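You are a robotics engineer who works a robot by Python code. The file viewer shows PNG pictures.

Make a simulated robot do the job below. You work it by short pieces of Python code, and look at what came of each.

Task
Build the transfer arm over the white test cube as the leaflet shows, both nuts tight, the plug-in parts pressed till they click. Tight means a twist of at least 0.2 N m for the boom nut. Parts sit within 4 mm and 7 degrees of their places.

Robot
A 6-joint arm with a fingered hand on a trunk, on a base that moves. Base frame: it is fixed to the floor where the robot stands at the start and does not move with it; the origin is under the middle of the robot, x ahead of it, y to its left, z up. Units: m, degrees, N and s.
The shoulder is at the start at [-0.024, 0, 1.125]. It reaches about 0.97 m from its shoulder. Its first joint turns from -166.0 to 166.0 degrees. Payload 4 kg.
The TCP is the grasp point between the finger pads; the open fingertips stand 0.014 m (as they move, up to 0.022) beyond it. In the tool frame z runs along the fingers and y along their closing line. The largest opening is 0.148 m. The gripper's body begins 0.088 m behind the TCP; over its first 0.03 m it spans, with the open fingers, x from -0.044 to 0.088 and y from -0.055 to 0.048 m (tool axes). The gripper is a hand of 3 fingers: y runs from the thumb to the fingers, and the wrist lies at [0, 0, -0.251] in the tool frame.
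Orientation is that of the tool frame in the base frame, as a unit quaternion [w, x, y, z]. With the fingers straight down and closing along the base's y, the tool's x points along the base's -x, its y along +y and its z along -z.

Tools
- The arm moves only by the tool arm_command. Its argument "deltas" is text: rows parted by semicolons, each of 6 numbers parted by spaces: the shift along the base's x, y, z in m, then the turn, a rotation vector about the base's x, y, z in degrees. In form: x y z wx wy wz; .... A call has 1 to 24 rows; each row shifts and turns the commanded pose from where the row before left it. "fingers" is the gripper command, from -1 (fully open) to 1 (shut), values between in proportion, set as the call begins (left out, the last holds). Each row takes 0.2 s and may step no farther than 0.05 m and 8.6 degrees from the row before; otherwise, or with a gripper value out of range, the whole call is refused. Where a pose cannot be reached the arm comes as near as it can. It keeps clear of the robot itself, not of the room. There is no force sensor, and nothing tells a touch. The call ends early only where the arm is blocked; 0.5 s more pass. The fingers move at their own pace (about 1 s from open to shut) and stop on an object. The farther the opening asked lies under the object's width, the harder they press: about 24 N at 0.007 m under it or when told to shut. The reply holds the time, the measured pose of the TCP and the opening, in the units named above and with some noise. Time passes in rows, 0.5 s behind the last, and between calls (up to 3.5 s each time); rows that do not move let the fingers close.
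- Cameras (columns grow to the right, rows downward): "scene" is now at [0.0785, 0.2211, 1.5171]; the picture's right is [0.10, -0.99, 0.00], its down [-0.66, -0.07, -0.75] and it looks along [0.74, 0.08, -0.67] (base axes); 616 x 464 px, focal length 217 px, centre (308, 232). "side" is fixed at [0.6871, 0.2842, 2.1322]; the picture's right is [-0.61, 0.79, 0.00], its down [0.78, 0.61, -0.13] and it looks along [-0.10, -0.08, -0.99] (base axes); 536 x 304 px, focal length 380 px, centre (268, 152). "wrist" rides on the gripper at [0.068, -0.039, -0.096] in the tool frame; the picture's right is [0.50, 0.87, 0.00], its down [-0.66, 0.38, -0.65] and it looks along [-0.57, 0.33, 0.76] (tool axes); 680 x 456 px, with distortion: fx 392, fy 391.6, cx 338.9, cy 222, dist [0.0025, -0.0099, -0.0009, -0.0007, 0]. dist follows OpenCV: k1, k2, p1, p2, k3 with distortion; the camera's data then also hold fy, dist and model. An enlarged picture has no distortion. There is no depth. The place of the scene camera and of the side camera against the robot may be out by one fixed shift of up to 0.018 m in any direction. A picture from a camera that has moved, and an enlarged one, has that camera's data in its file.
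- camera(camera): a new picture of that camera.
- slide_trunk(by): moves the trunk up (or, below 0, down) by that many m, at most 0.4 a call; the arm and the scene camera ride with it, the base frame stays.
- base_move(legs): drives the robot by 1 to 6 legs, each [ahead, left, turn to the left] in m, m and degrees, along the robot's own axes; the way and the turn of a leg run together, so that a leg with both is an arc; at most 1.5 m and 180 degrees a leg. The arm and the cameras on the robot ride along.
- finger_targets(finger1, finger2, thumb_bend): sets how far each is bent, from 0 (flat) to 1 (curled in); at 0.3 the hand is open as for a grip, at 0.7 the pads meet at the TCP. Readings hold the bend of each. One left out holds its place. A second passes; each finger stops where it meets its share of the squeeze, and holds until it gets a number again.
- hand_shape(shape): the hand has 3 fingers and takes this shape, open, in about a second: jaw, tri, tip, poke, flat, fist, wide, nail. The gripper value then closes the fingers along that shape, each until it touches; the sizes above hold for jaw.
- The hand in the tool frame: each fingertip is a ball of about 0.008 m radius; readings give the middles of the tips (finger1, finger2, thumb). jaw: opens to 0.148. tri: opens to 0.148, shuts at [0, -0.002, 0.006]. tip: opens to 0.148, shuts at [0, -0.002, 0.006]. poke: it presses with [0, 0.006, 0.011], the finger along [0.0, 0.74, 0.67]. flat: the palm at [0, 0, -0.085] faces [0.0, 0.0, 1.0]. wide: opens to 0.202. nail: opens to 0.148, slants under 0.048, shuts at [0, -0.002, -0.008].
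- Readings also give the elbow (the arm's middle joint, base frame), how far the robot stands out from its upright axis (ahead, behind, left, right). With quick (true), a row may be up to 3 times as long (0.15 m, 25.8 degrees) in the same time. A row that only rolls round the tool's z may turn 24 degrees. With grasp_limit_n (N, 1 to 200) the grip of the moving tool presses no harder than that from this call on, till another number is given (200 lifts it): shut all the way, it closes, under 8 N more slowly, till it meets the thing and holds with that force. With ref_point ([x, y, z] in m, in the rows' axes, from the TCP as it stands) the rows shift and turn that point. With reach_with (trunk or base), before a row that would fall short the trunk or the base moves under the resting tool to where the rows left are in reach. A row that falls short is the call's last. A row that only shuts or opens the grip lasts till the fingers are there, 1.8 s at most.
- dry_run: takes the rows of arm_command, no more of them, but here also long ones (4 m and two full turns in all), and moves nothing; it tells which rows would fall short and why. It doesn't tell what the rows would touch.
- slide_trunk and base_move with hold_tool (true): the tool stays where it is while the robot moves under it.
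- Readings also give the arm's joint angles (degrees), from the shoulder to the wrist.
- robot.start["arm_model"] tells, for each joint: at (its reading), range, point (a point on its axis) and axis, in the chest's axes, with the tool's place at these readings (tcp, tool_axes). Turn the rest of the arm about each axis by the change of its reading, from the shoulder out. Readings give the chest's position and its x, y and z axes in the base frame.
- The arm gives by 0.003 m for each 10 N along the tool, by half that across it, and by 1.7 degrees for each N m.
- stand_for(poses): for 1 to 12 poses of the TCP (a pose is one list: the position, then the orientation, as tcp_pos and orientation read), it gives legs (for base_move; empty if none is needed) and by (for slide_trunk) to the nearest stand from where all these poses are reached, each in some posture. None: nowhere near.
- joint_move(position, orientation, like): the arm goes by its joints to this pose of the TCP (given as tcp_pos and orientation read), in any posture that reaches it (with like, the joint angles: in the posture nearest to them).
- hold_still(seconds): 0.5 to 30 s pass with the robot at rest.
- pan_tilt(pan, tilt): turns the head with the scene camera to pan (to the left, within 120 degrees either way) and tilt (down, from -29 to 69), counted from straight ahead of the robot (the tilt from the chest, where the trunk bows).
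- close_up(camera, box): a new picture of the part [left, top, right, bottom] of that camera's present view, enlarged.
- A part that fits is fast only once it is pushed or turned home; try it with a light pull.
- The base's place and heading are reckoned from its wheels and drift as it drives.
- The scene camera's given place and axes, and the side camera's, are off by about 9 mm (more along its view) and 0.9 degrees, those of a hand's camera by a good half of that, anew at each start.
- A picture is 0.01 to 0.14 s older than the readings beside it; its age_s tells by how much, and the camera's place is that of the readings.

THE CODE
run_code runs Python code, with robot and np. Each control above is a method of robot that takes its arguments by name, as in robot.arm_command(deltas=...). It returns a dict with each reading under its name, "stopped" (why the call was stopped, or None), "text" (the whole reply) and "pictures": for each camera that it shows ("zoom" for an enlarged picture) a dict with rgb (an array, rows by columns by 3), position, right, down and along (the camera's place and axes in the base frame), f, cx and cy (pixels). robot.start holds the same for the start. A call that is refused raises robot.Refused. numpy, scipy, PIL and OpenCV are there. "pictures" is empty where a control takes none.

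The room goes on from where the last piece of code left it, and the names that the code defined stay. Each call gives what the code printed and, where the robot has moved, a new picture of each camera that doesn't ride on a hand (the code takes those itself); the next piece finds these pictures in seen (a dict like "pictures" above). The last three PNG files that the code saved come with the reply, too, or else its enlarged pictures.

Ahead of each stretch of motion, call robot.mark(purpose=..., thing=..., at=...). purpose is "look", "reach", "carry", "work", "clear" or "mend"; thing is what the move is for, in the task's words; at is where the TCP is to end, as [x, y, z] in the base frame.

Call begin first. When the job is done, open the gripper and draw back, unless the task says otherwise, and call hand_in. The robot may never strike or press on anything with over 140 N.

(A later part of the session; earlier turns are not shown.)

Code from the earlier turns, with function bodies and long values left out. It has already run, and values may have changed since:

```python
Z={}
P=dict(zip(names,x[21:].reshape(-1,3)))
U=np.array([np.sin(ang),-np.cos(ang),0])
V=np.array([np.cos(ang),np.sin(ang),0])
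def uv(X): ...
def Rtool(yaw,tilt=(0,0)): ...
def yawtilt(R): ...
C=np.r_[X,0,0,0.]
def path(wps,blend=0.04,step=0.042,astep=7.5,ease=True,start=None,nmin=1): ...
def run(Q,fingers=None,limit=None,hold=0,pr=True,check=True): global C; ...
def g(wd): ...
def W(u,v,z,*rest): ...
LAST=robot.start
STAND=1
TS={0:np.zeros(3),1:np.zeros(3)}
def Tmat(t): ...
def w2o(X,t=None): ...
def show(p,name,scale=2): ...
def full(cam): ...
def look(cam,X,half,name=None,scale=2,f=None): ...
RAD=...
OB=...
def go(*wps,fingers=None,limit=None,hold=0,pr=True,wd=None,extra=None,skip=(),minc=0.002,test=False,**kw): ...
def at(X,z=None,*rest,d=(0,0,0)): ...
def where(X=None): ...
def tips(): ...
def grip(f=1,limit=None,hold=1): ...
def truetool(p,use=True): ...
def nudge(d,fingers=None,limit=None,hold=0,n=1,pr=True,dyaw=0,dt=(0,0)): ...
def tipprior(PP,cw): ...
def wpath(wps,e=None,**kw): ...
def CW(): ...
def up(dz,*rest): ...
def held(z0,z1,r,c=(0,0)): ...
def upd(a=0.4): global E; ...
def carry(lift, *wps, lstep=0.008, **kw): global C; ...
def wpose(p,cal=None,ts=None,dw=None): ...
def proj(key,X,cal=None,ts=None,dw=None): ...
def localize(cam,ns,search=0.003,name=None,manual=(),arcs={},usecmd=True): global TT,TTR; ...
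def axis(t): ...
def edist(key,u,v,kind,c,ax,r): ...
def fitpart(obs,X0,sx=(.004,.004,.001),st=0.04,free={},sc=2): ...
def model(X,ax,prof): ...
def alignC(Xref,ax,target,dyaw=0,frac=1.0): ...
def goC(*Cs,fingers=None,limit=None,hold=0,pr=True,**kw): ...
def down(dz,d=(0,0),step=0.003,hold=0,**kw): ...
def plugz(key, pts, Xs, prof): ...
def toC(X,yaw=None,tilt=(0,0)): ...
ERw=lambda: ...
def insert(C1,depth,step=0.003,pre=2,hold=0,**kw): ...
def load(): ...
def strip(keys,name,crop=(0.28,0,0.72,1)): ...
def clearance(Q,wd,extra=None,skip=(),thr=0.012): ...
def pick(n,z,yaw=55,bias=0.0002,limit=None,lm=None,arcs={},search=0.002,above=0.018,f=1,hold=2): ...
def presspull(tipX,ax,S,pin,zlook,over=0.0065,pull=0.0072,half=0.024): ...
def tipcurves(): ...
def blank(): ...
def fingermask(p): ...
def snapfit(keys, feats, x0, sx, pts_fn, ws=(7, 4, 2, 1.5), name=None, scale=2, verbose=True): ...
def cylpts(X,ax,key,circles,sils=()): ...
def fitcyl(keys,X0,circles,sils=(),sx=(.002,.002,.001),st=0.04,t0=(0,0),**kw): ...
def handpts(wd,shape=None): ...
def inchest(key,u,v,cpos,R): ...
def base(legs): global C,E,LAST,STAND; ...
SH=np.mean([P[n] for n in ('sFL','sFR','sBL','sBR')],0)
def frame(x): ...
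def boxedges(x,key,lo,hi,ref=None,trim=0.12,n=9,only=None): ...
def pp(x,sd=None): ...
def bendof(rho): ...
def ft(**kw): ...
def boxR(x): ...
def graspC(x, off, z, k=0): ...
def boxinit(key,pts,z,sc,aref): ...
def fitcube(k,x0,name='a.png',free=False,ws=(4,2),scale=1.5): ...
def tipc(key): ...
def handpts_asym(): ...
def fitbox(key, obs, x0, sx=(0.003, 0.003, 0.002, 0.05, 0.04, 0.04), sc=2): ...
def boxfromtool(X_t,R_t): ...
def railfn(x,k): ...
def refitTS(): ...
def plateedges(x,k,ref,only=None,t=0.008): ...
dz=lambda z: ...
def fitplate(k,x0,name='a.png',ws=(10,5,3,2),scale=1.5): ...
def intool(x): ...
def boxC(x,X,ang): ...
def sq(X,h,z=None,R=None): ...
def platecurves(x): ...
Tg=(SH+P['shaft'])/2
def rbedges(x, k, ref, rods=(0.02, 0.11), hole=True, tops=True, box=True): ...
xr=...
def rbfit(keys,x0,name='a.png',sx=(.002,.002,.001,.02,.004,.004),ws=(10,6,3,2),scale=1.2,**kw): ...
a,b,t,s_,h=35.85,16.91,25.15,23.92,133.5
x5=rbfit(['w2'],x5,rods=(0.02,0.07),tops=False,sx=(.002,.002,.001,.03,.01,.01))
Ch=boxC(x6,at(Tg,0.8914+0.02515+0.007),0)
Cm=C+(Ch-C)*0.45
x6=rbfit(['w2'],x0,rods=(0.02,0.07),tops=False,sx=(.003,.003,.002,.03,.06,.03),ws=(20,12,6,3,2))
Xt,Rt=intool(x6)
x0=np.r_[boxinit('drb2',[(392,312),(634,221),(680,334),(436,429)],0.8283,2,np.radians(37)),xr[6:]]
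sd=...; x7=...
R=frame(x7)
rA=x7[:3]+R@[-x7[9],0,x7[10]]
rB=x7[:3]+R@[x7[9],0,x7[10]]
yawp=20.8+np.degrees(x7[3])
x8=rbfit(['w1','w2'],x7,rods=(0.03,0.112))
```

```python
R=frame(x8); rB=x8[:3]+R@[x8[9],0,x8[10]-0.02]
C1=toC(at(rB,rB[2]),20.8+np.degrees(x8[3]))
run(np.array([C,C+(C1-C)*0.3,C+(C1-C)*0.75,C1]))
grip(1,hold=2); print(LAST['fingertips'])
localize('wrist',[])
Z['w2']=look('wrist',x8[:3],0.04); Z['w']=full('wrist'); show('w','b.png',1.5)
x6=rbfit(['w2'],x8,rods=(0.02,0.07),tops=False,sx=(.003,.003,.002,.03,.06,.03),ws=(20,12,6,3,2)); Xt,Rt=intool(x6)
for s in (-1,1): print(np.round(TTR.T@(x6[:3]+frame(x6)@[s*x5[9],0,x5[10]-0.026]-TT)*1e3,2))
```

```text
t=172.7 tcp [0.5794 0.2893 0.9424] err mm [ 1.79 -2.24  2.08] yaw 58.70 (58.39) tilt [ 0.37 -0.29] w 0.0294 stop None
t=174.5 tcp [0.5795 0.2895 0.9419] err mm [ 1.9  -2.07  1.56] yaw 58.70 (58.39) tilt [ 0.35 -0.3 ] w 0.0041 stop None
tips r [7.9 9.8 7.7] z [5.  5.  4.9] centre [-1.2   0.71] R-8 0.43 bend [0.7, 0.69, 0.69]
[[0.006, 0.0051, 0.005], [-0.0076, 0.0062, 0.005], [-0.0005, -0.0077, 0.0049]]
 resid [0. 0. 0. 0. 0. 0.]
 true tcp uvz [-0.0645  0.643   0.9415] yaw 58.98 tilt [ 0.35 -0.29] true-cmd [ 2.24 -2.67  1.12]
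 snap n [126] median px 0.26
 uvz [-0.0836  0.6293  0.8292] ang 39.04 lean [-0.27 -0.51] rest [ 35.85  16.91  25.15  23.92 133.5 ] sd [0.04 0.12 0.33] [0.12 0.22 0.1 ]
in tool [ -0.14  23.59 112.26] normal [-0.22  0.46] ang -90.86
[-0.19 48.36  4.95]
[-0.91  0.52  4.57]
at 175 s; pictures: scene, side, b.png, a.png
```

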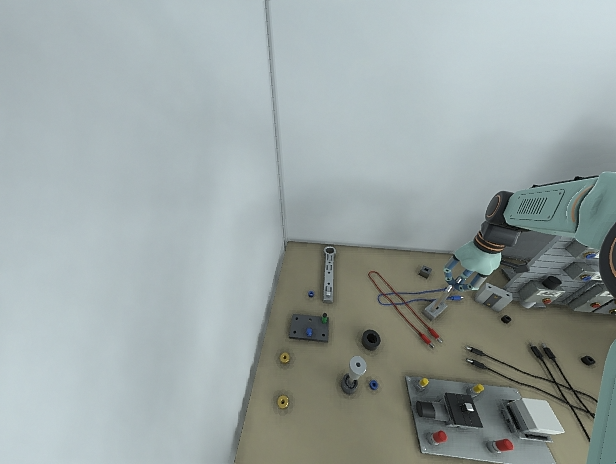

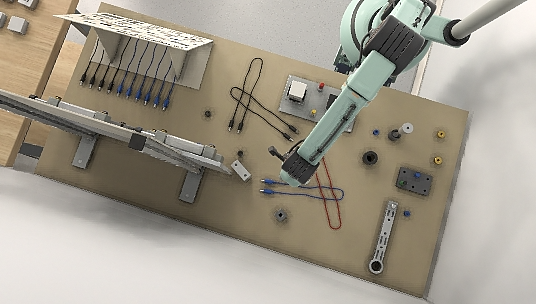

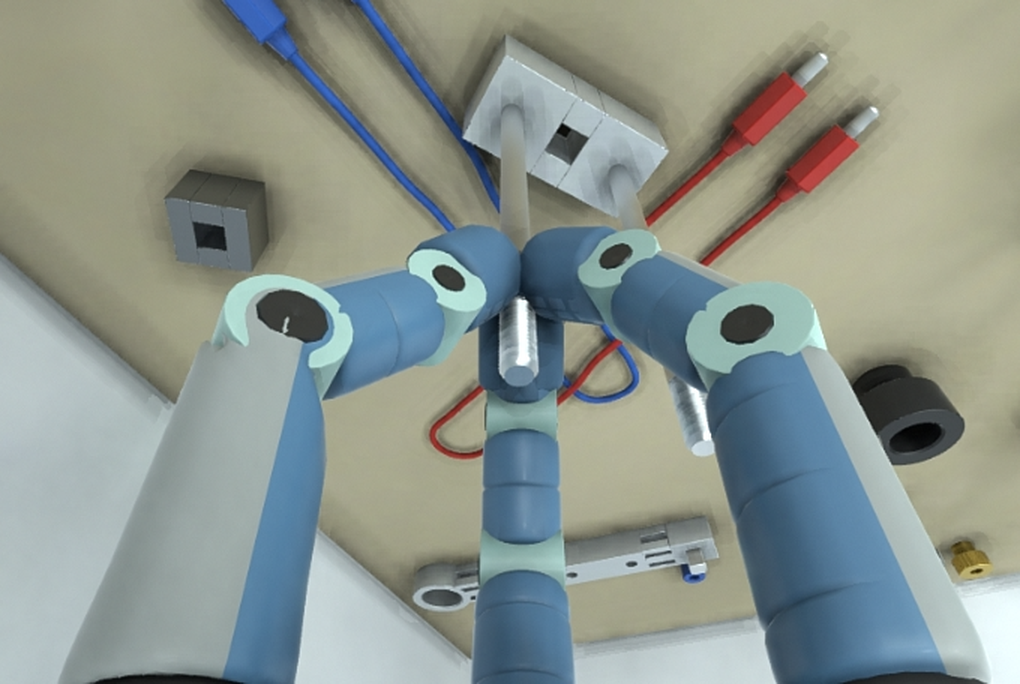

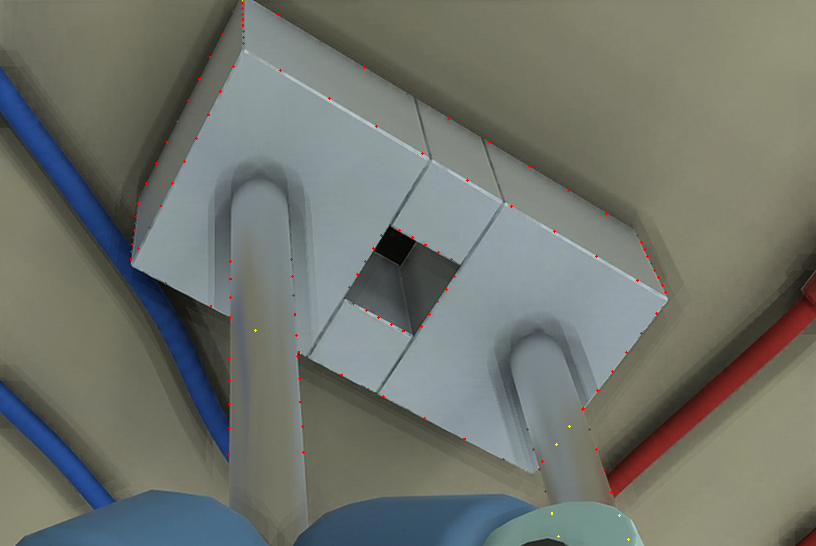

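```python
robot.mark(purpose='carry',thing='rod block',at=[float(a) for a in w2o(at(SH,1.005,d=U*0.024))])
run(np.array([dz(-a) for a in [0,0.003,0.008,0.014,0.021,0.027,0.030]])); tips()
localize('wrist',[])
x0=np.r_[boxfromtool(Xt,Rt),x6[6:]]
Z['w2']=look('wrist',x0[:3]+TTR@[0,-0.008,0],0.05,'a.png',2); Z['w']=full('wrist'); show('w','b.png',1.5)
```

```text
t=176.0 tcp [0.5791 0.2886 0.9732] err mm [ 1.51 -2.89  2.85] yaw 58.76 (58.39) tilt [ 0.28 -0.29] w 0.0042 stop None
tips r [7.9 9.8 7.7] z [5.  5.  4.9] centre [-1.2   0.71] R-8 0.43 bend [0.7, 0.69, 0.69]
 resid [ 0.  0. -0.  0.  0.  0.]
 true tcp uvz [-0.0642  0.6425  0.9721] yaw 59.04 tilt [ 0.28 -0.29] true-cmd [ 1.84 -3.13  1.78]
at 176 s; pictures: scene, side, a.png, b.png
```

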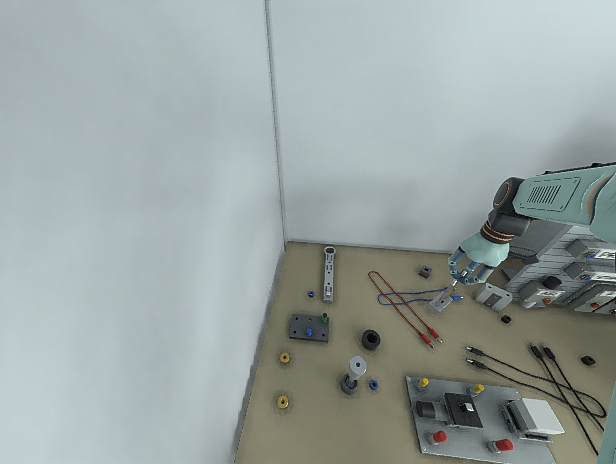

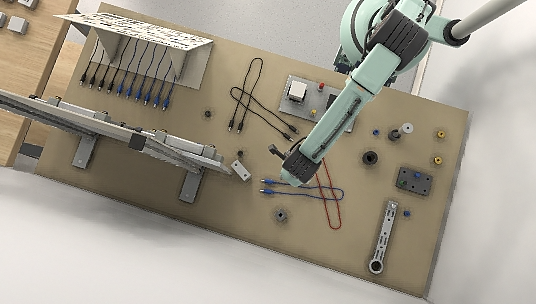

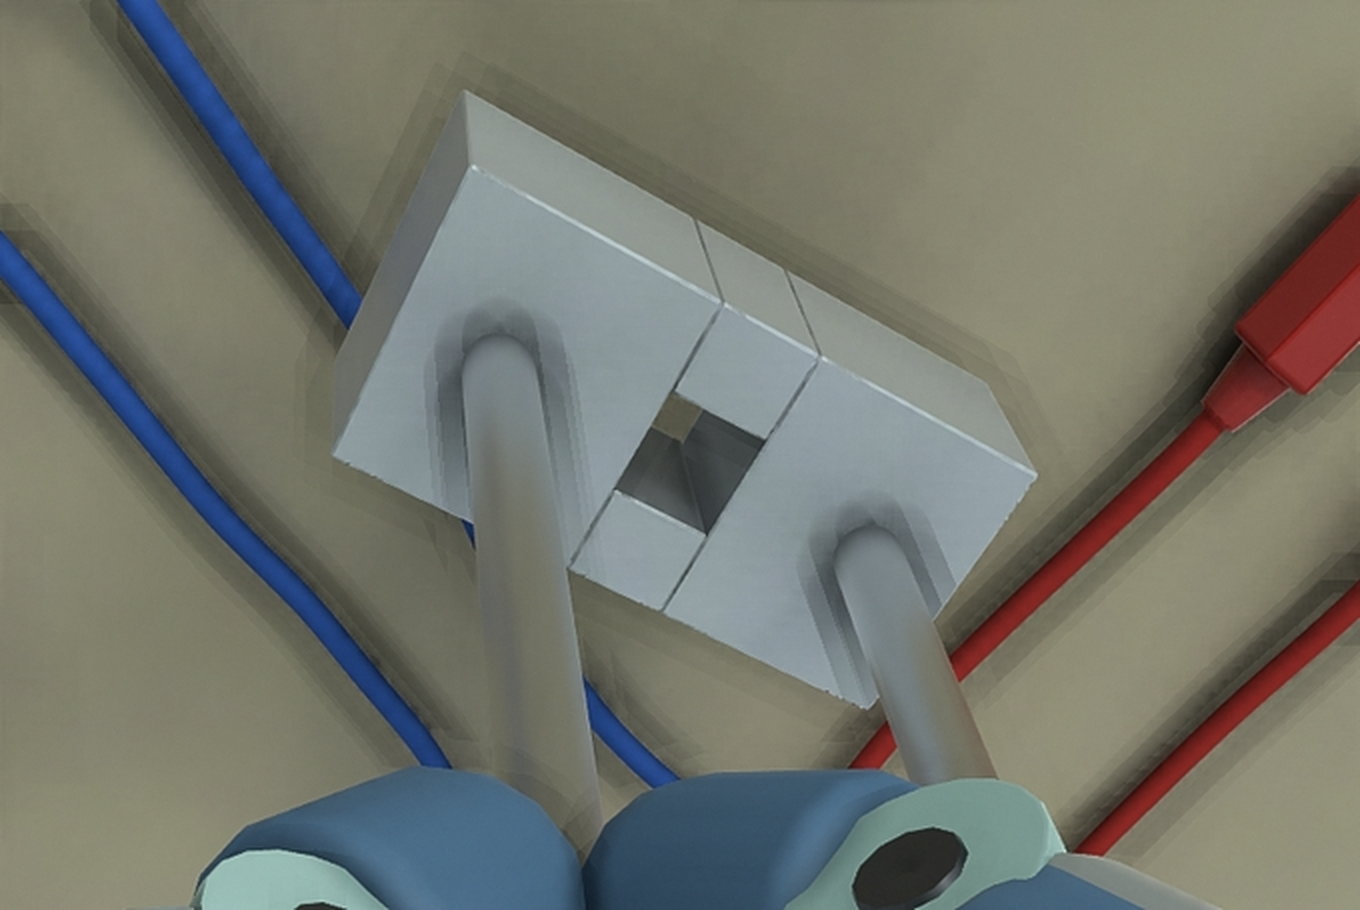

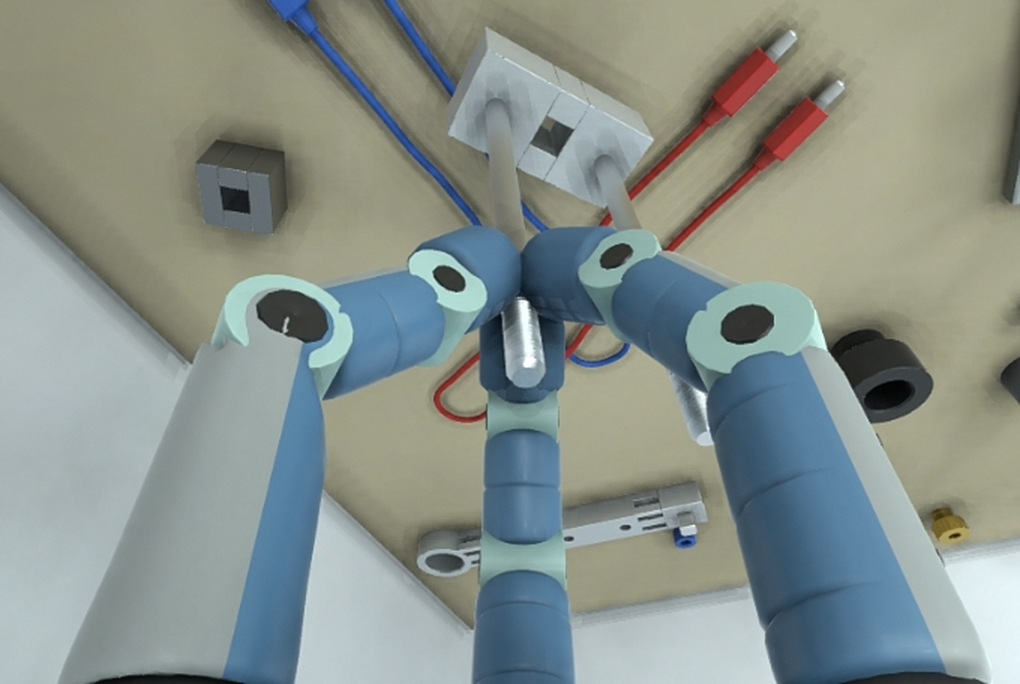

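```python
obs=[(474,166,(a,-b,0),None),(1037,475,(-a,-b,0),None),(333,455,(a,b,0),None),(868,709,(-a,b,0),None),(465,89,(a,-b,-t),None),(987,381,(-a,-b,-t),None)]
x0=np.r_[fitbox('w2',obs,x0,sx=(.01,.01,.003,.1,.1,.1)),x0[6:]]
x6=rbfit(['w2'],x0,name=None,rods=(0.02,0.07),tops=False,sx=(.003,.003,.002,.03,.06,.03),ws=(6,3,2)); Xt,Rt=intool(x6)
for s in (-1,1): print(np.round(TTR.T@(x6[:3]+frame(x6)@[s*x5[9],0,x5[10]-0.026]-TT)*1e3,2))
Ch=boxC(x6,at(Tg,0.8914+0.02515+0.009),0); print(Ch)
Cm=C+(Ch-C)*0.3; Cm[2]=Ch[2]-0.012; Cn=C+(Ch-C)*0.7; Cn[2]=Ch[2]+0.006
Q=path([Cm,Cn,Ch],step=0.03,blend=0.04)
hb=np.array([[*(Xt+Rt@[i*0.028,0,-0.012]),0.015] for i in (-1,0,1)])
print(len(Q),clearance(Q,0.004,hb,skip=('rods','rblock'),thr=0.03))
run(Q); tips()
localize('wrist',[])
x0=np.r_[boxfromtool(Xt,Rt),x6[6:]]
Z['w2']=look('wrist',x0[:3],0.05); Z['w']=full('wrist'); show('w','b.png',1.5)
x6=rbfit(['w2'],x0,rods=(0.02,0.07),tops=False,sx=(.003,.003,.002,.03,.06,.03),ws=(16,10,6,3,2),scale=2); Xt,Rt=intool(x6)
Z['s']=look('scene',x6[:3],0.08,'c.png',1.5)
```

```text
uvz [-0.0792  0.633   0.8577] ang 39.78 lean [-3.29 -2.92] rest [] sd [0.11 0.25 0.63] [0.18 0.43 0.41]
 resid [ 0.5 -0.2 -0.7  0.1 -0.5 -0.4  0.  -0.   0.4 -0.4  0.   0.4 -0.6 -0.4 -0.2 -0.2  0.3  0.6] in tool [ -1.11  17.87 114.43]
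 snap n [126] median px 0.25
 uvz [-0.0787  0.6331  0.8587] ang 39.85 lean [-2.66 -2.92] rest [ 35.85  16.91  25.15  23.92 133.5 ] sd [0.05 0.15 0.43] [0.13 0.27 0.1 ]
in tool [ -0.83  17.46 113.36] normal [0.26 3.78] ang -91.59
[ 0.33 48.42  7.68]
[-1.    0.69  4.51]
[ 0.2993  0.2335  1.0357 18.5405  3.1122  1.6349]
13 {'shaft': 6.8, 'plateA': 30.0, 'table': 26.8}
t=178.8 tcp [0.3008 0.2309 1.0377] err mm [ 1.5  -2.59  2.01] yaw 18.69 (18.54) tilt [3.35 1.78] w 0.0048 stop None
tips r [ 8.9 10.7  6.7] z [5.4 4.6 4.8] centre [-1.16  1.85] R-8 0.63 bend [0.7, 0.69, 0.69]
 resid [ 0. -0.  0.  0.  0.  0.]
 true tcp uvz [-0.1077  0.3622  1.0373] yaw 18.97 tilt [3.34 1.8 ] true-cmd [ 2.41 -2.57  1.54]
 snap n [81] median px 0.63
 uvz [-0.1315  0.3633  0.9176] ang 0.03 lean [ 0.37 -0.4 ] rest [ 35.85  16.91  25.15  23.92 133.5 ] sd [0.14 0.27 0.62] [0.31 0.33 0.46]
in tool [ -1.63  15.93 120.98] normal [1.   3.36] ang -91.85
at 179 s; pictures: scene, side, b.png, a.png, c.png
```

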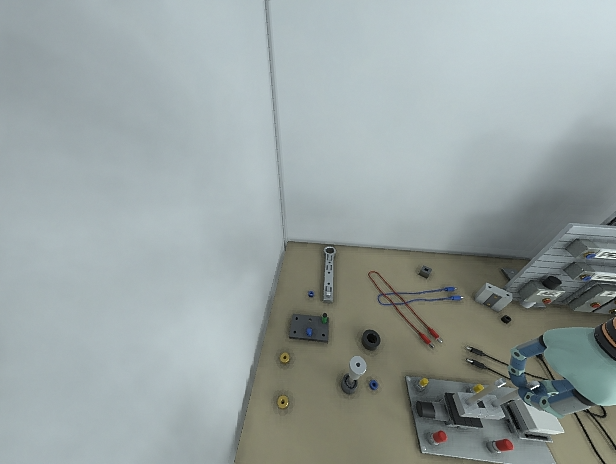

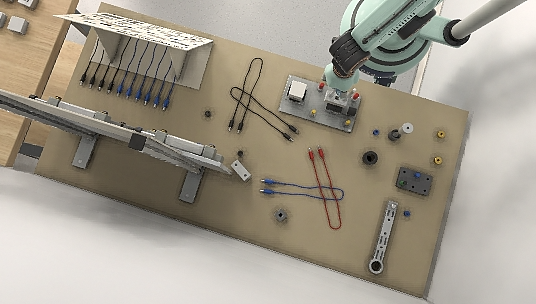

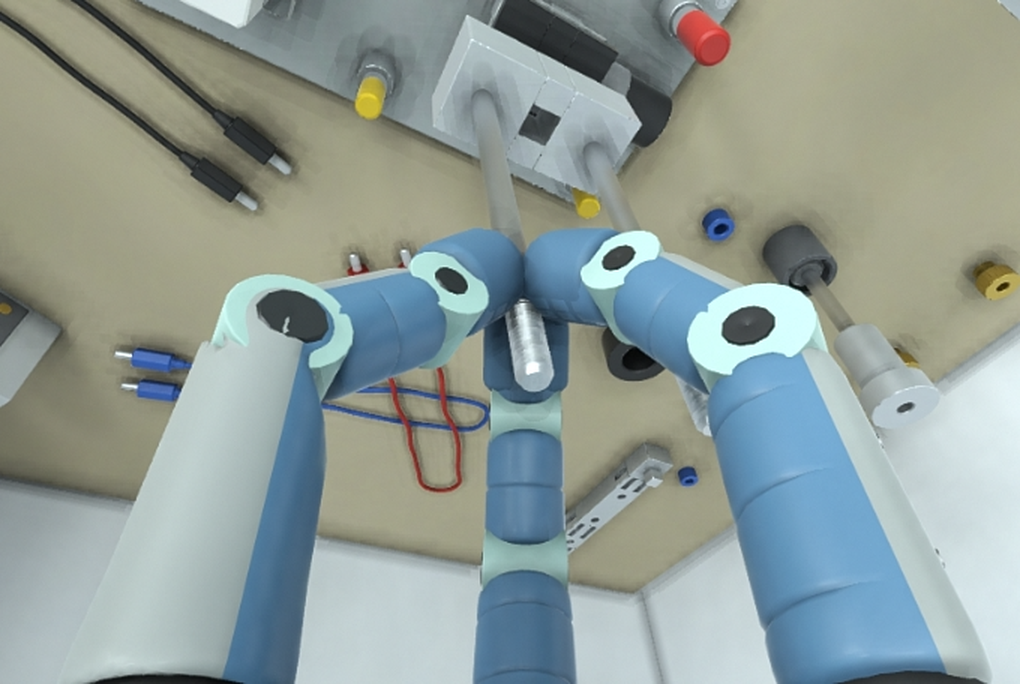

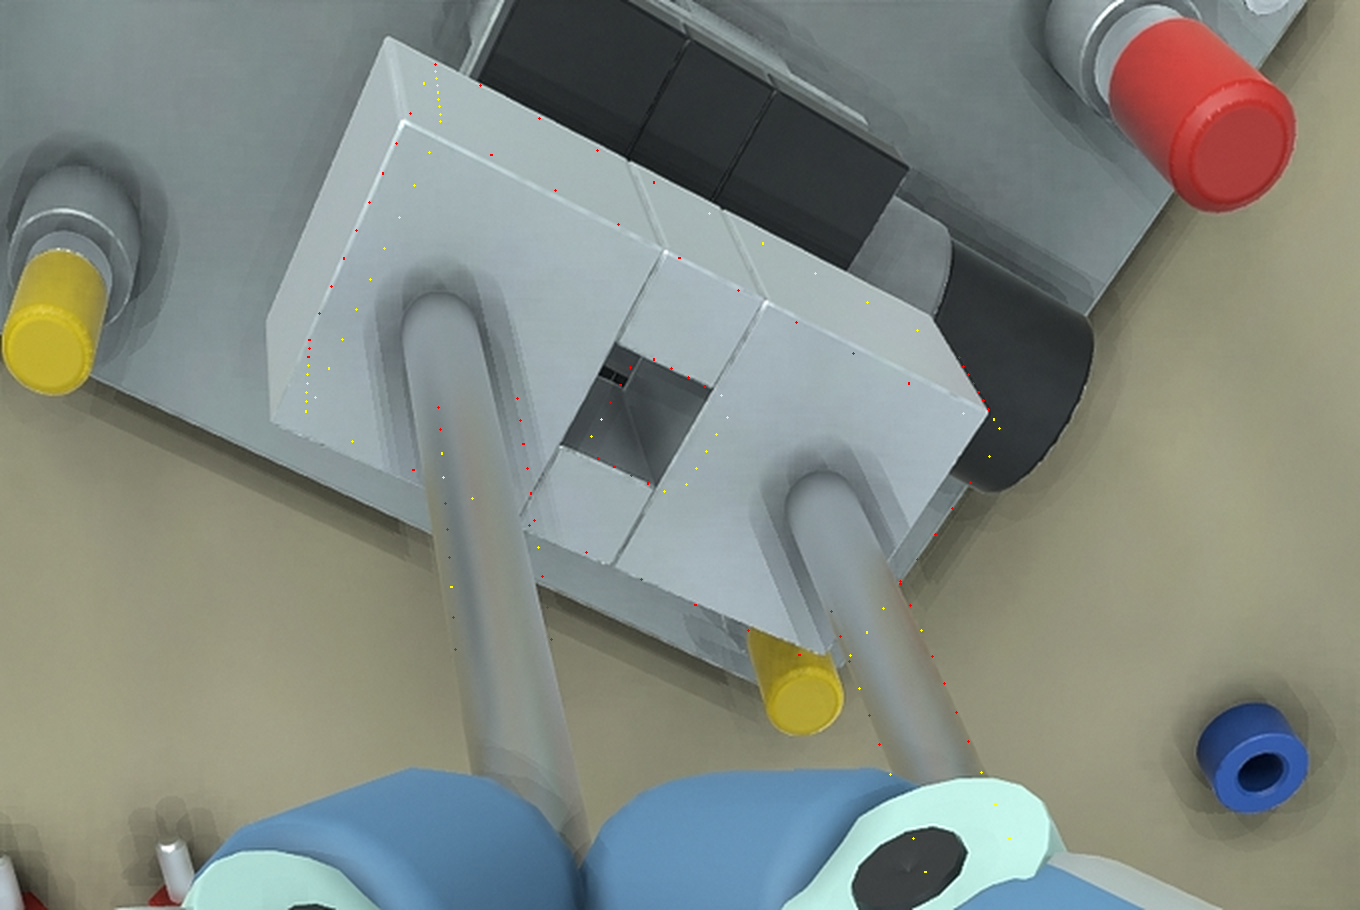

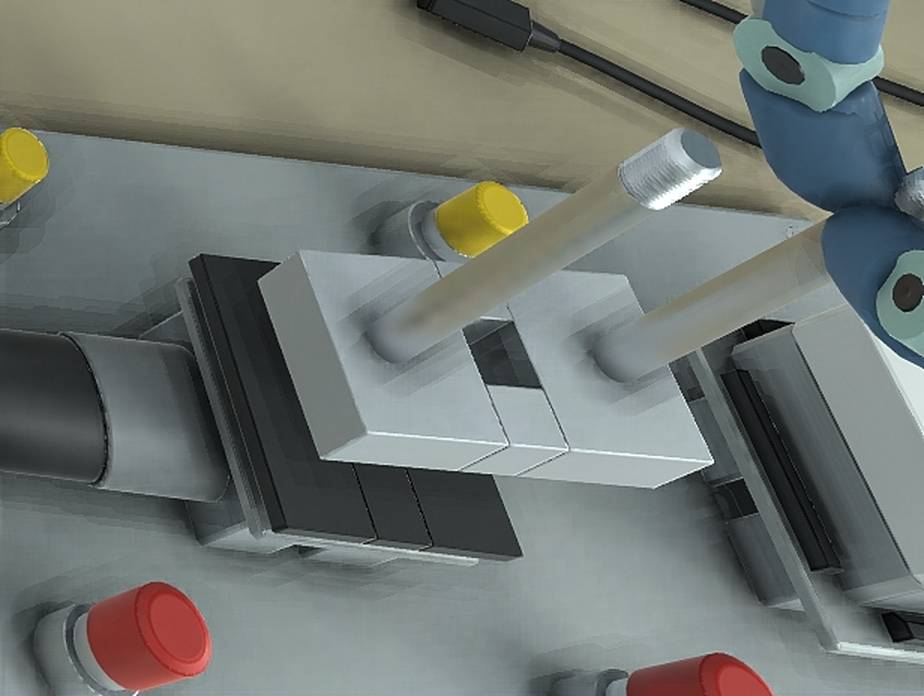

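```python
RAD['redFL']=RAD['redFR']=[0.0063]; RAD['yelBL']=RAD['yelBR']=[0.0051]
L,ims=localize('wrist',['redFL','yelBR','yelBL','blueA'],search=0.002,name='c.png')
obs=[(403,121,(a,-b,0),None),(988,411,(-a,-b,0),None),(271,422,(a,b,0),None),(827,655,(-a,b,0),None),(387,37,(a,-b,-t),None),(934,316,(-a,-b,-t),None),(266,320,(a,b,-t),None)]
S=2/1.5
obs+=[(u*S,v*S,p,None,'s') for u,v,p in [(302,250,(-a,b,0)),(367,432,(-a,-b,0)),(713,463,(a,-b,0)),(626,275,(a,b,0)),(258,279,(-a,b,-t)),(321,458,(-a,-b,-t)),(654,487,(a,-b,-t))]]
x0=np.r_[fitbox('w2',obs,x0,sx=(.01,.01,.005,.1,.1,.1)),x0[6:]]
x6=rbfit(['w2'],x0,name='a.png',rods=(0.02,0.07),tops=False,sx=(.003,.003,.002,.03,.06,.03),ws=(6,3,2),scale=1.5); Xt,Rt=intool(x6)
x6s=rbfit(['s'],x6,name='b.png',rods=(0.02,0.10),tops=False,sx=(.003,.003,.001,.03,.06,.03),ws=(8,5,3),scale=1.5)
for s in (-1,1): print(np.round(TTR.T@(x6[:3]+frame(x6)@[s*x5[9],0,x5[10]-0.026]-TT)*1e3,2))
print('hole bottom',uv(x6[:3]-frame(x6)[:,2]*x6[8]))
```

```text
redFL [ 0.06 -1.07] r [6.26]
  yelBR [0.16 0.25] r [5.14]
  yelBL [-0.47 -0.29] r [5.3]
  blueA [ 0.13 -1.31] r [4.34 8.92]
 resid [ 0.1 -0.8  0.9 -0.3 -0.1  2.9 -0.8  0.7  0.5 -0.8 -0.  -1.5  0.3  1.2]
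 true tcp uvz [-0.1078  0.3622  1.0366] yaw 18.75 tilt [3.48 1.92] true-cmd [ 2.38 -2.46  0.88]
 uvz [-0.127   0.3613  0.9236] ang 0.88 lean [-3.23  1.08] rest [] sd [0.11 0.11 0.23] [0.14 0.27 0.32]
 resid [ 0.1 -0.6 -0.3  0.2 -0.6  0.1 -0.3 -0.7  1.   0.5 -0.7  0.5 -1.6  1.   0.1 -0.6 -0.3  0.3 -0.2  1.8 -1.   1.1  0.2  1.1  0.8  0.6 -0.3  1.3  0.1  1.6  0.2
  1.2  0.3  1.3] in tool [  0.25  11.33 114.05]
 snap n [128] median px 0.39
 uvz [-0.127   0.3613  0.9234] ang 0.97 lean [-3.54  0.99] rest [ 35.85  16.91  25.15  23.92 133.5 ] sd [0.12 0.17 0.48] [0.2  0.23 0.25]
in tool [  0.18  11.37 114.26] normal [-0.16  7.47] ang -93.03
 snap n [130] median px 0.35
 uvz [-0.1277  0.3615  0.9244] ang 0.96 lean [-3.37  0.79] rest [ 35.85  16.91  25.15  23.92 133.5 ] sd [0.41 0.45 0.94] [0.08 0.26 0.13]
[ 1.13 49.06 10.78]
[-1.38  1.69  4.56]
hole bottom [-0.1255  0.3609  0.8983]
at 179 s; pictures: c.png, a.png, b.png
```

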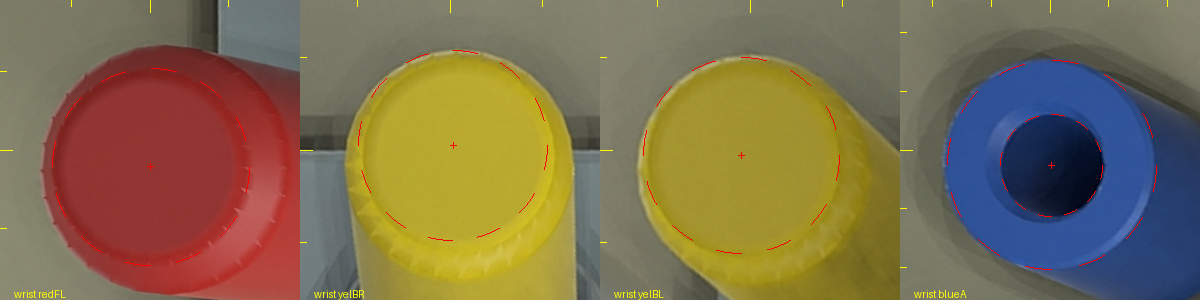

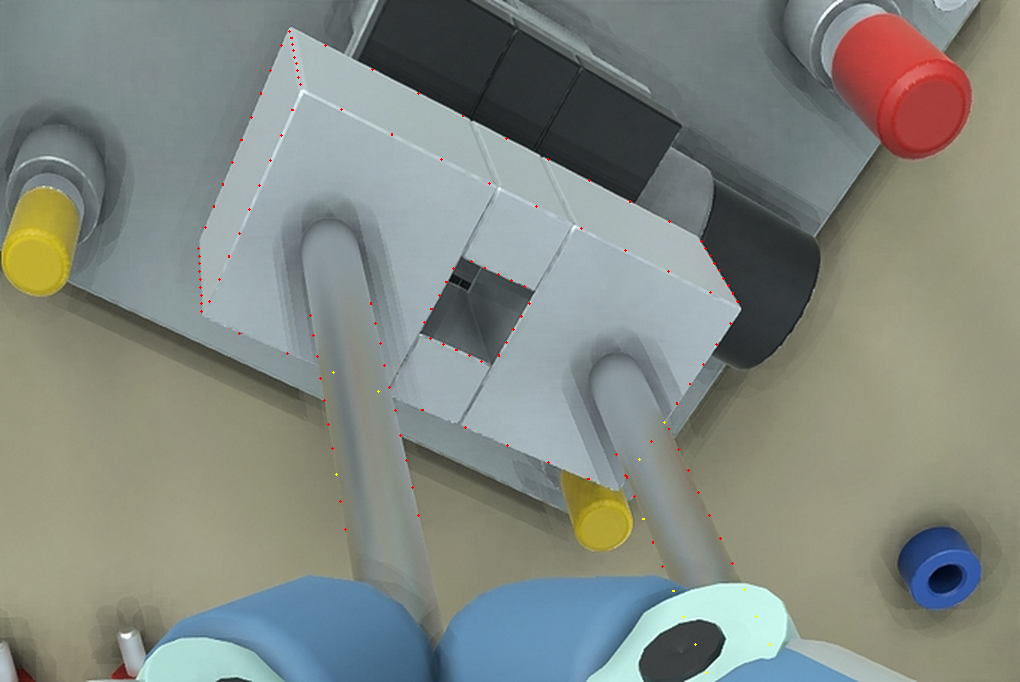

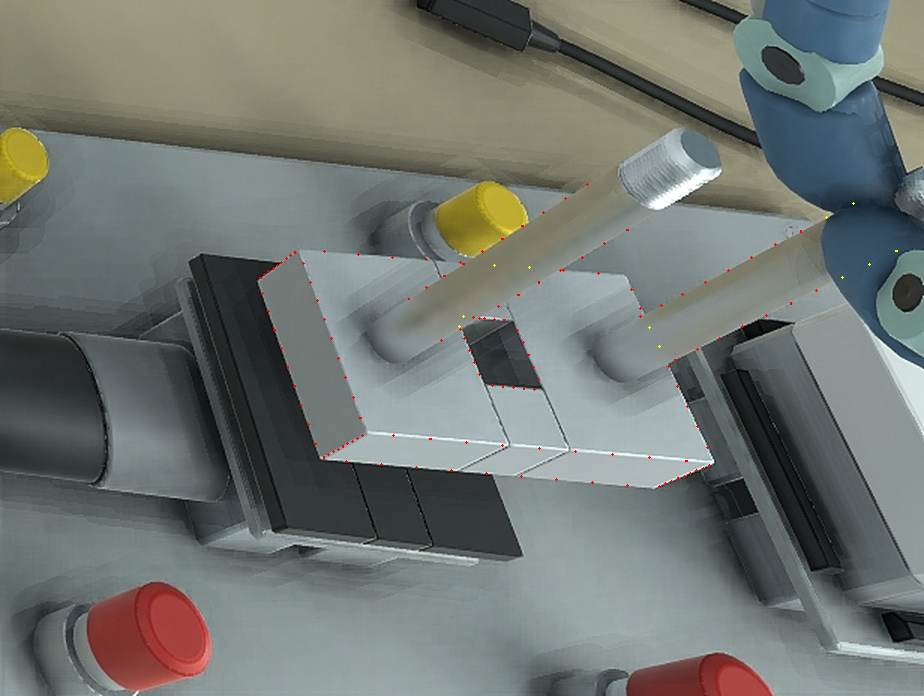

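```python
Z['w3']=look('wrist',x6[:3],0.05)
x6b=rbfit(['w3'],x6,name=None,rods=(0.02,0.07),tops=False,sx=(.003,.003,.002,.03,.06,.03),ws=(6,3,2)); intool(x6b)
print({k:v for k,v in Z['w3'].items() if k in ('age_s','clock','time','stop')}); blank()
```

```text
snap n [129] median px 0.32
 uvz [-0.1269  0.3613  0.9235] ang 0.92 lean [-3.44  0.87] rest [ 35.85  16.91  25.15  23.92 133.5 ] sd [0.11 0.15 0.47] [0.18 0.22 0.23]
in tool [  0.25  11.28 114.17] normal [-0.05  7.37] ang -92.98
{'age_s': 0.037, 'stop': 't178.8'}
at 179 s; pictures: n.png
```

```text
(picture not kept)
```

```python
def mouth(x): return x[:3]-frame(x)[:,2]*x[8]
def aimC(x,X,lean=(0,0),ang=0):
    # command that gives box x the lean (deg) and angle, with its lower mouth at X
    Rd=frame(np.r_[0,0,0,np.radians(ang),np.radians(lean)])@frame(x).T; Tm=Tmat(TS[STAND])
    d=(np.array(X)+Rd@(TT-mouth(x)))-TT; y,t=yawtilt(Tm.T@Rd@Tm@Rtool(C[3],C[4:])); y=C[3]+(y-C[3]+180)%360-180
    return np.r_[C[:3]+Tm.T@d,y,t]
xa=x6.copy(); xa[:6]=x6[:6]*0.35+x6b[:6]*0.35+x6s[:6]*0.3; Xt,Rt=intool(xa)
C1=aimC(xa,at(Tg,0.8914+0.003,d=-U*0.0005),lean=(-3.45,0)); print(C1-C)
run(np.array([C,C+(C1-C)*0.55,C1]))
def measure(ns=('redFL','yelBR','yelBL','blueA'),scene=True):
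    global x6,x6s,Xt,Rt
    localize('wrist',list(ns),search=0.002)
    x0=np.r_[boxfromtool(Xt,Rt),x6[6:]]
    Z['w2']=look('wrist',x0[:3],0.05); Z['s']=look('scene',x0[:3],0.07)
    x6=rbfit(['w2'],x0,name='a.png',rods=(0.02,0.07),tops=False,sx=(.003,.003,.002,.03,.06,.03),ws=(24,16,10,6,3,2),scale=1.5); Xt,Rt=intool(x6)
    if scene: x6s=rbfit(['s'],x6,name='b.png',rods=(0.02,0.10),tops=False,sx=(.003,.003,.0005,.03,.06,.03),ws=(8,5,3),scale=1.5)
    print('mouth - shaft',np.round(uv(mouth(x6)-at(Tg,0.8914))*1e3,2),np.round(uv(mouth(x6s)-at(Tg,0.8914))*1e3,2))
measure()
```

```text
in tool [  0.18  11.56 113.94] normal [-0.07  7.38] ang -93.01
[-0.0035  0.0063 -0.0042 -0.9175  0.3465 -0.9399]
t=179.7 tcp [0.299  0.2379 1.0317] err mm [ 3.19 -1.88  0.19] yaw 17.70 (17.62) tilt [3.54 0.87] w 0.0047 stop None
  redFL [0.71 0.2 ] r [6.18]
  yelBR [0.69 0.85] r [5.14]
  yelBL [0.61 0.48] r [5.18]
  blueA [ 1.47 -0.06] r [4.34 8.88]
 resid [ 0.5 -0.2  1.2 -0.7  0.9  1.9 -1.2  0.6  0.6 -0.7  0.1 -0.9  0.6  0.9]
 true tcp uvz [-0.1152  0.3617  1.0316] yaw 17.90 tilt [3.72 0.98] true-cmd [ 2.77 -1.96  0.13]
 snap n [128] median px 0.41
 uvz [-0.134   0.3626  0.9184] ang 0.11 lean [-3.65  0.16] rest [ 35.85  16.91  25.15  23.92 133.5 ] sd [0.13 0.18 0.56] [0.18 0.22 0.25]
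in tool [  0.51  11.18 114.26] normal [-0.19  7.47] ang -93.06
 snap n [130] median px 0.34
 uvz [-0.1346  0.363   0.9193] ang 0.19 lean [-3.53  0.07] rest [ 35.85  16.91  25.15  23.92 133.5 ] sd [0.36 0.4  0.85] [0.07 0.23 0.11]
mouth - shaft [-0.19  0.02  1.87] [-0.82  0.44  2.79]
at 180 s; pictures: scene, side, a.png, b.png
```

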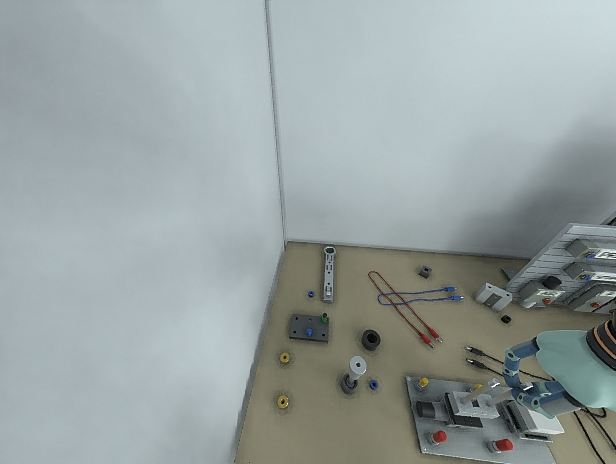

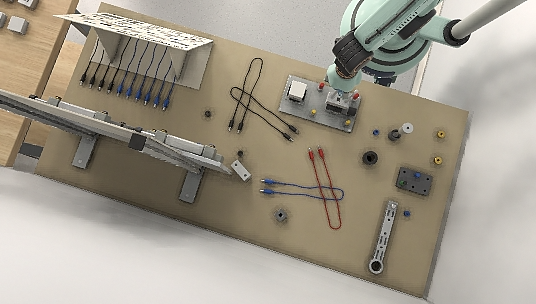

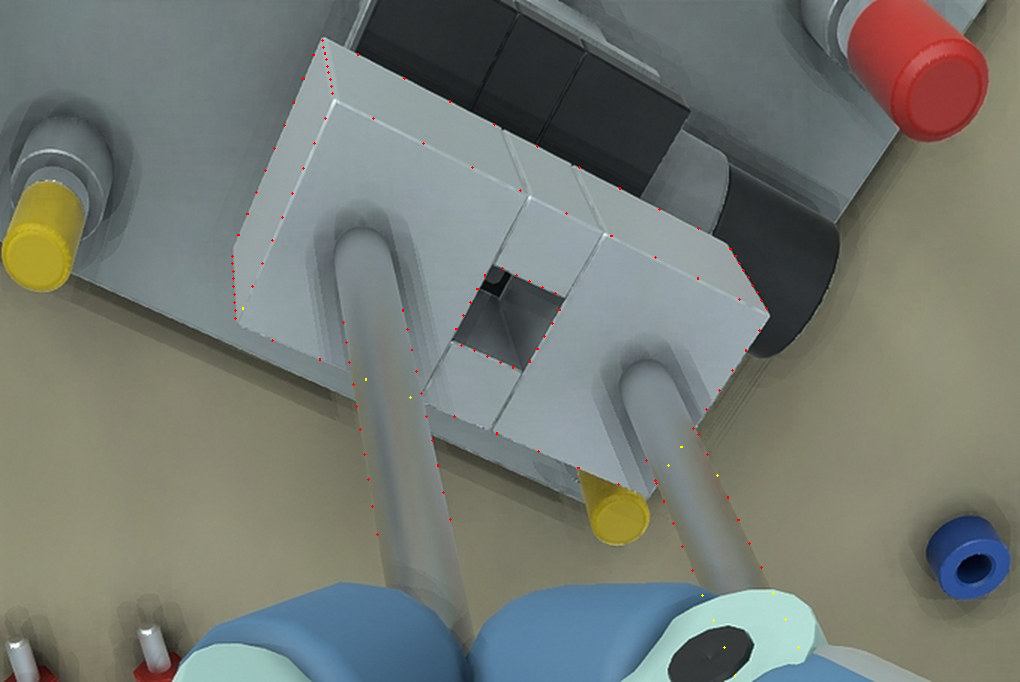

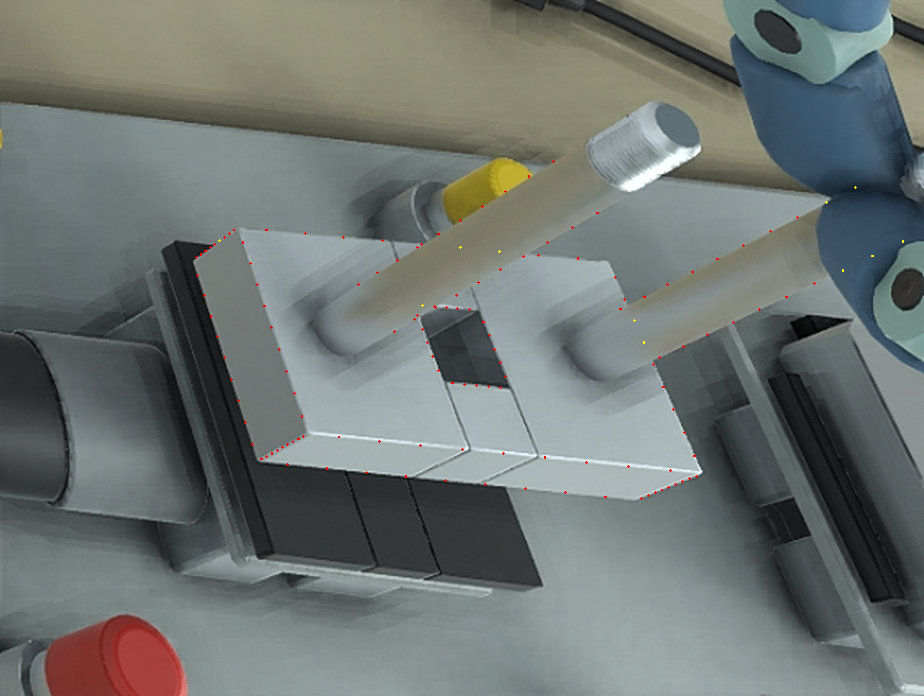

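```python
m=mouth(x6); m[:2]=(m*0.6+mouth(x6s)*0.4)[:2]; off=mouth(x6)-m
Cs=[aimC(x6,at(Tg,0.8914-d_,d=off-U*e_),lean=(l_,0)) for d_,l_,e_ in [(0.0,-3.6,0.0004),(0.002,-3.6,0.0004),(0.004,-3.4,0.0003),(0.006,-2.0,0),(0.008,-0.7,0),(0.010,0,0)]]
run(np.array([C]+Cs)); load()
measure()
```

```text
t=181.3 tcp [0.3018 0.2276 1.019 ] err mm [ 3.38 -3.3   0.75] yaw 17.60 (17.49) tilt [7.06 1.86] w 0.0003 stop None
z give mm -0.9 (~-3 N)
  redFL [ 1.28 -0.22] r [6.18]
  yelBR [1.45 0.72] r [5.14]
  yelBL [1.06 0.22] r [5.26]
  blueA [ 2.16 -0.31] r [4.34 8.88]
 resid [-0.2 -0.4  1.2 -0.8  0.7  2.  -1.5  0.7  0.7 -0.9 -0.7 -1.   1.4  0.9]
 true tcp uvz [-0.1055  0.3611  1.0185] yaw 17.78 tilt [7.23 1.98] true-cmd [ 3.   -2.43  0.25]
 snap n [78] median px 0.64
 uvz [-0.1369  0.3675  0.8891] ang 0.67 lean [11.08 -6.88] rest [ 35.85  16.91  25.15  23.92 133.5 ] sd [0.24 0.36 1.01] [0.39 0.25 0.6 ]
in tool [ -3.96  14.46 132.49] normal [ 5.81 -3.74] ang -94.89
 snap n [66] median px 1.02
 uvz [-0.1371  0.3669  0.889 ] ang 0.26 lean [ 9.97 -6.97] rest [ 35.85  16.91  25.15  23.92 133.5 ] sd [0.23 0.24 0.51] [0.16 0.42 0.15]
mouth - shaft [ -9.37   7.96 -26.86] [ -9.16   7.43 -27.02]
at 181 s; pictures: scene, side, a.png, b.png
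```

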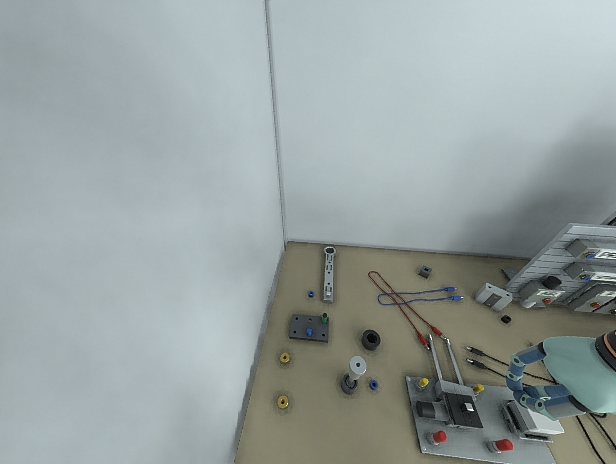

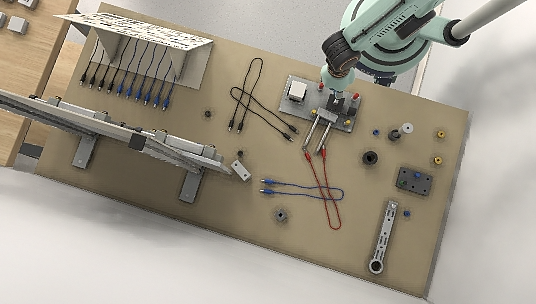

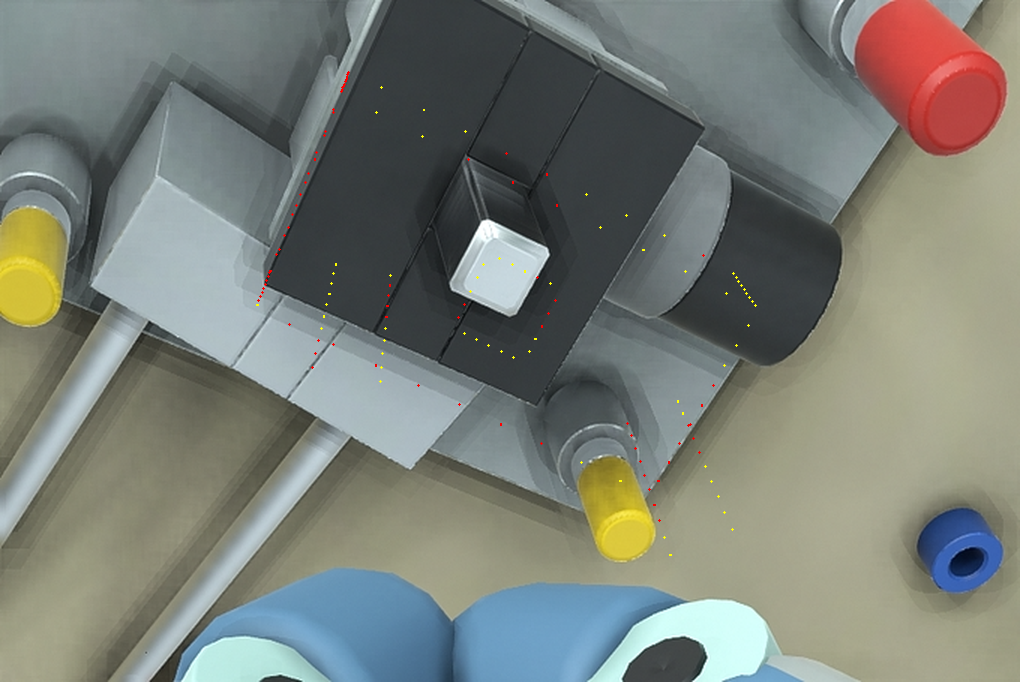

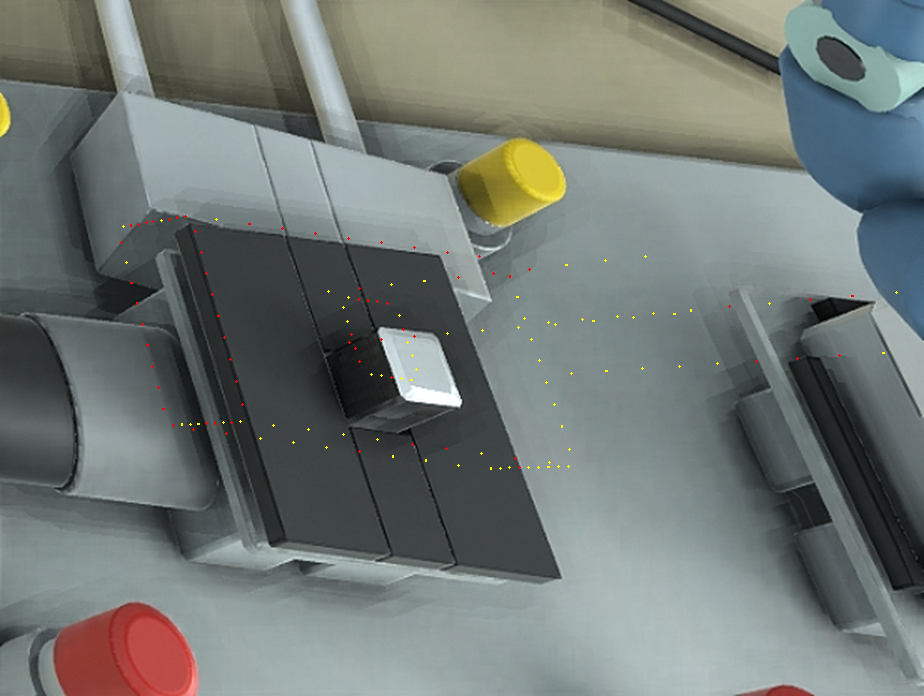

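```python
Z['sf']=look('scene',W(-0.125,0.48,0.82),0.11,'a.png',2)
Z['df']=look('side',W(-0.125,0.47,0.82),0.13,'b.png',2.4)
Z['wf']=full('wrist'); show('wf','c.png',2)
print(LAST['text'])
```

```text
clock: 181.3
tcp_pos: [0.3013, 0.2287, 1.0183]
orientation: [-0.008, -0.152, 0.986, 0.064]
width: 0.0003
shape: jaw
bend: [0.71, 0.69, 0.7]
fingertips: [[0.0042, 0.0028, 0.0057], [-0.007, 0.0051, 0.007], [-0.0002, -0.0087, 0.0073]]
joint angles: [36.5, -11.5, 0.0, 131.4, 14.4, 57.0, -131.9]
elbow: [0.0292, 0.2946, 1.4444]
joints allow a turn about the tool's z of: [300.0, -40.0]
trunk travel left (down, up): [-0.225, 0.092]
robot x, y, heading: [0.0358, 0.2746, 20.4]
stands out: [0.286, 0.302, 0.33, 0.26]
chest position: [-0.0212, 0.2528, 1.0784]
chest axes: [[0.9246, 0.3416, -0.1686], [-0.3465, 0.938, 0.0001], [0.1581, 0.0583, 0.9857]]
head pan, tilt: [6.0, 41.8]
at 181 s; pictures: a.png, b.png, c.png
```

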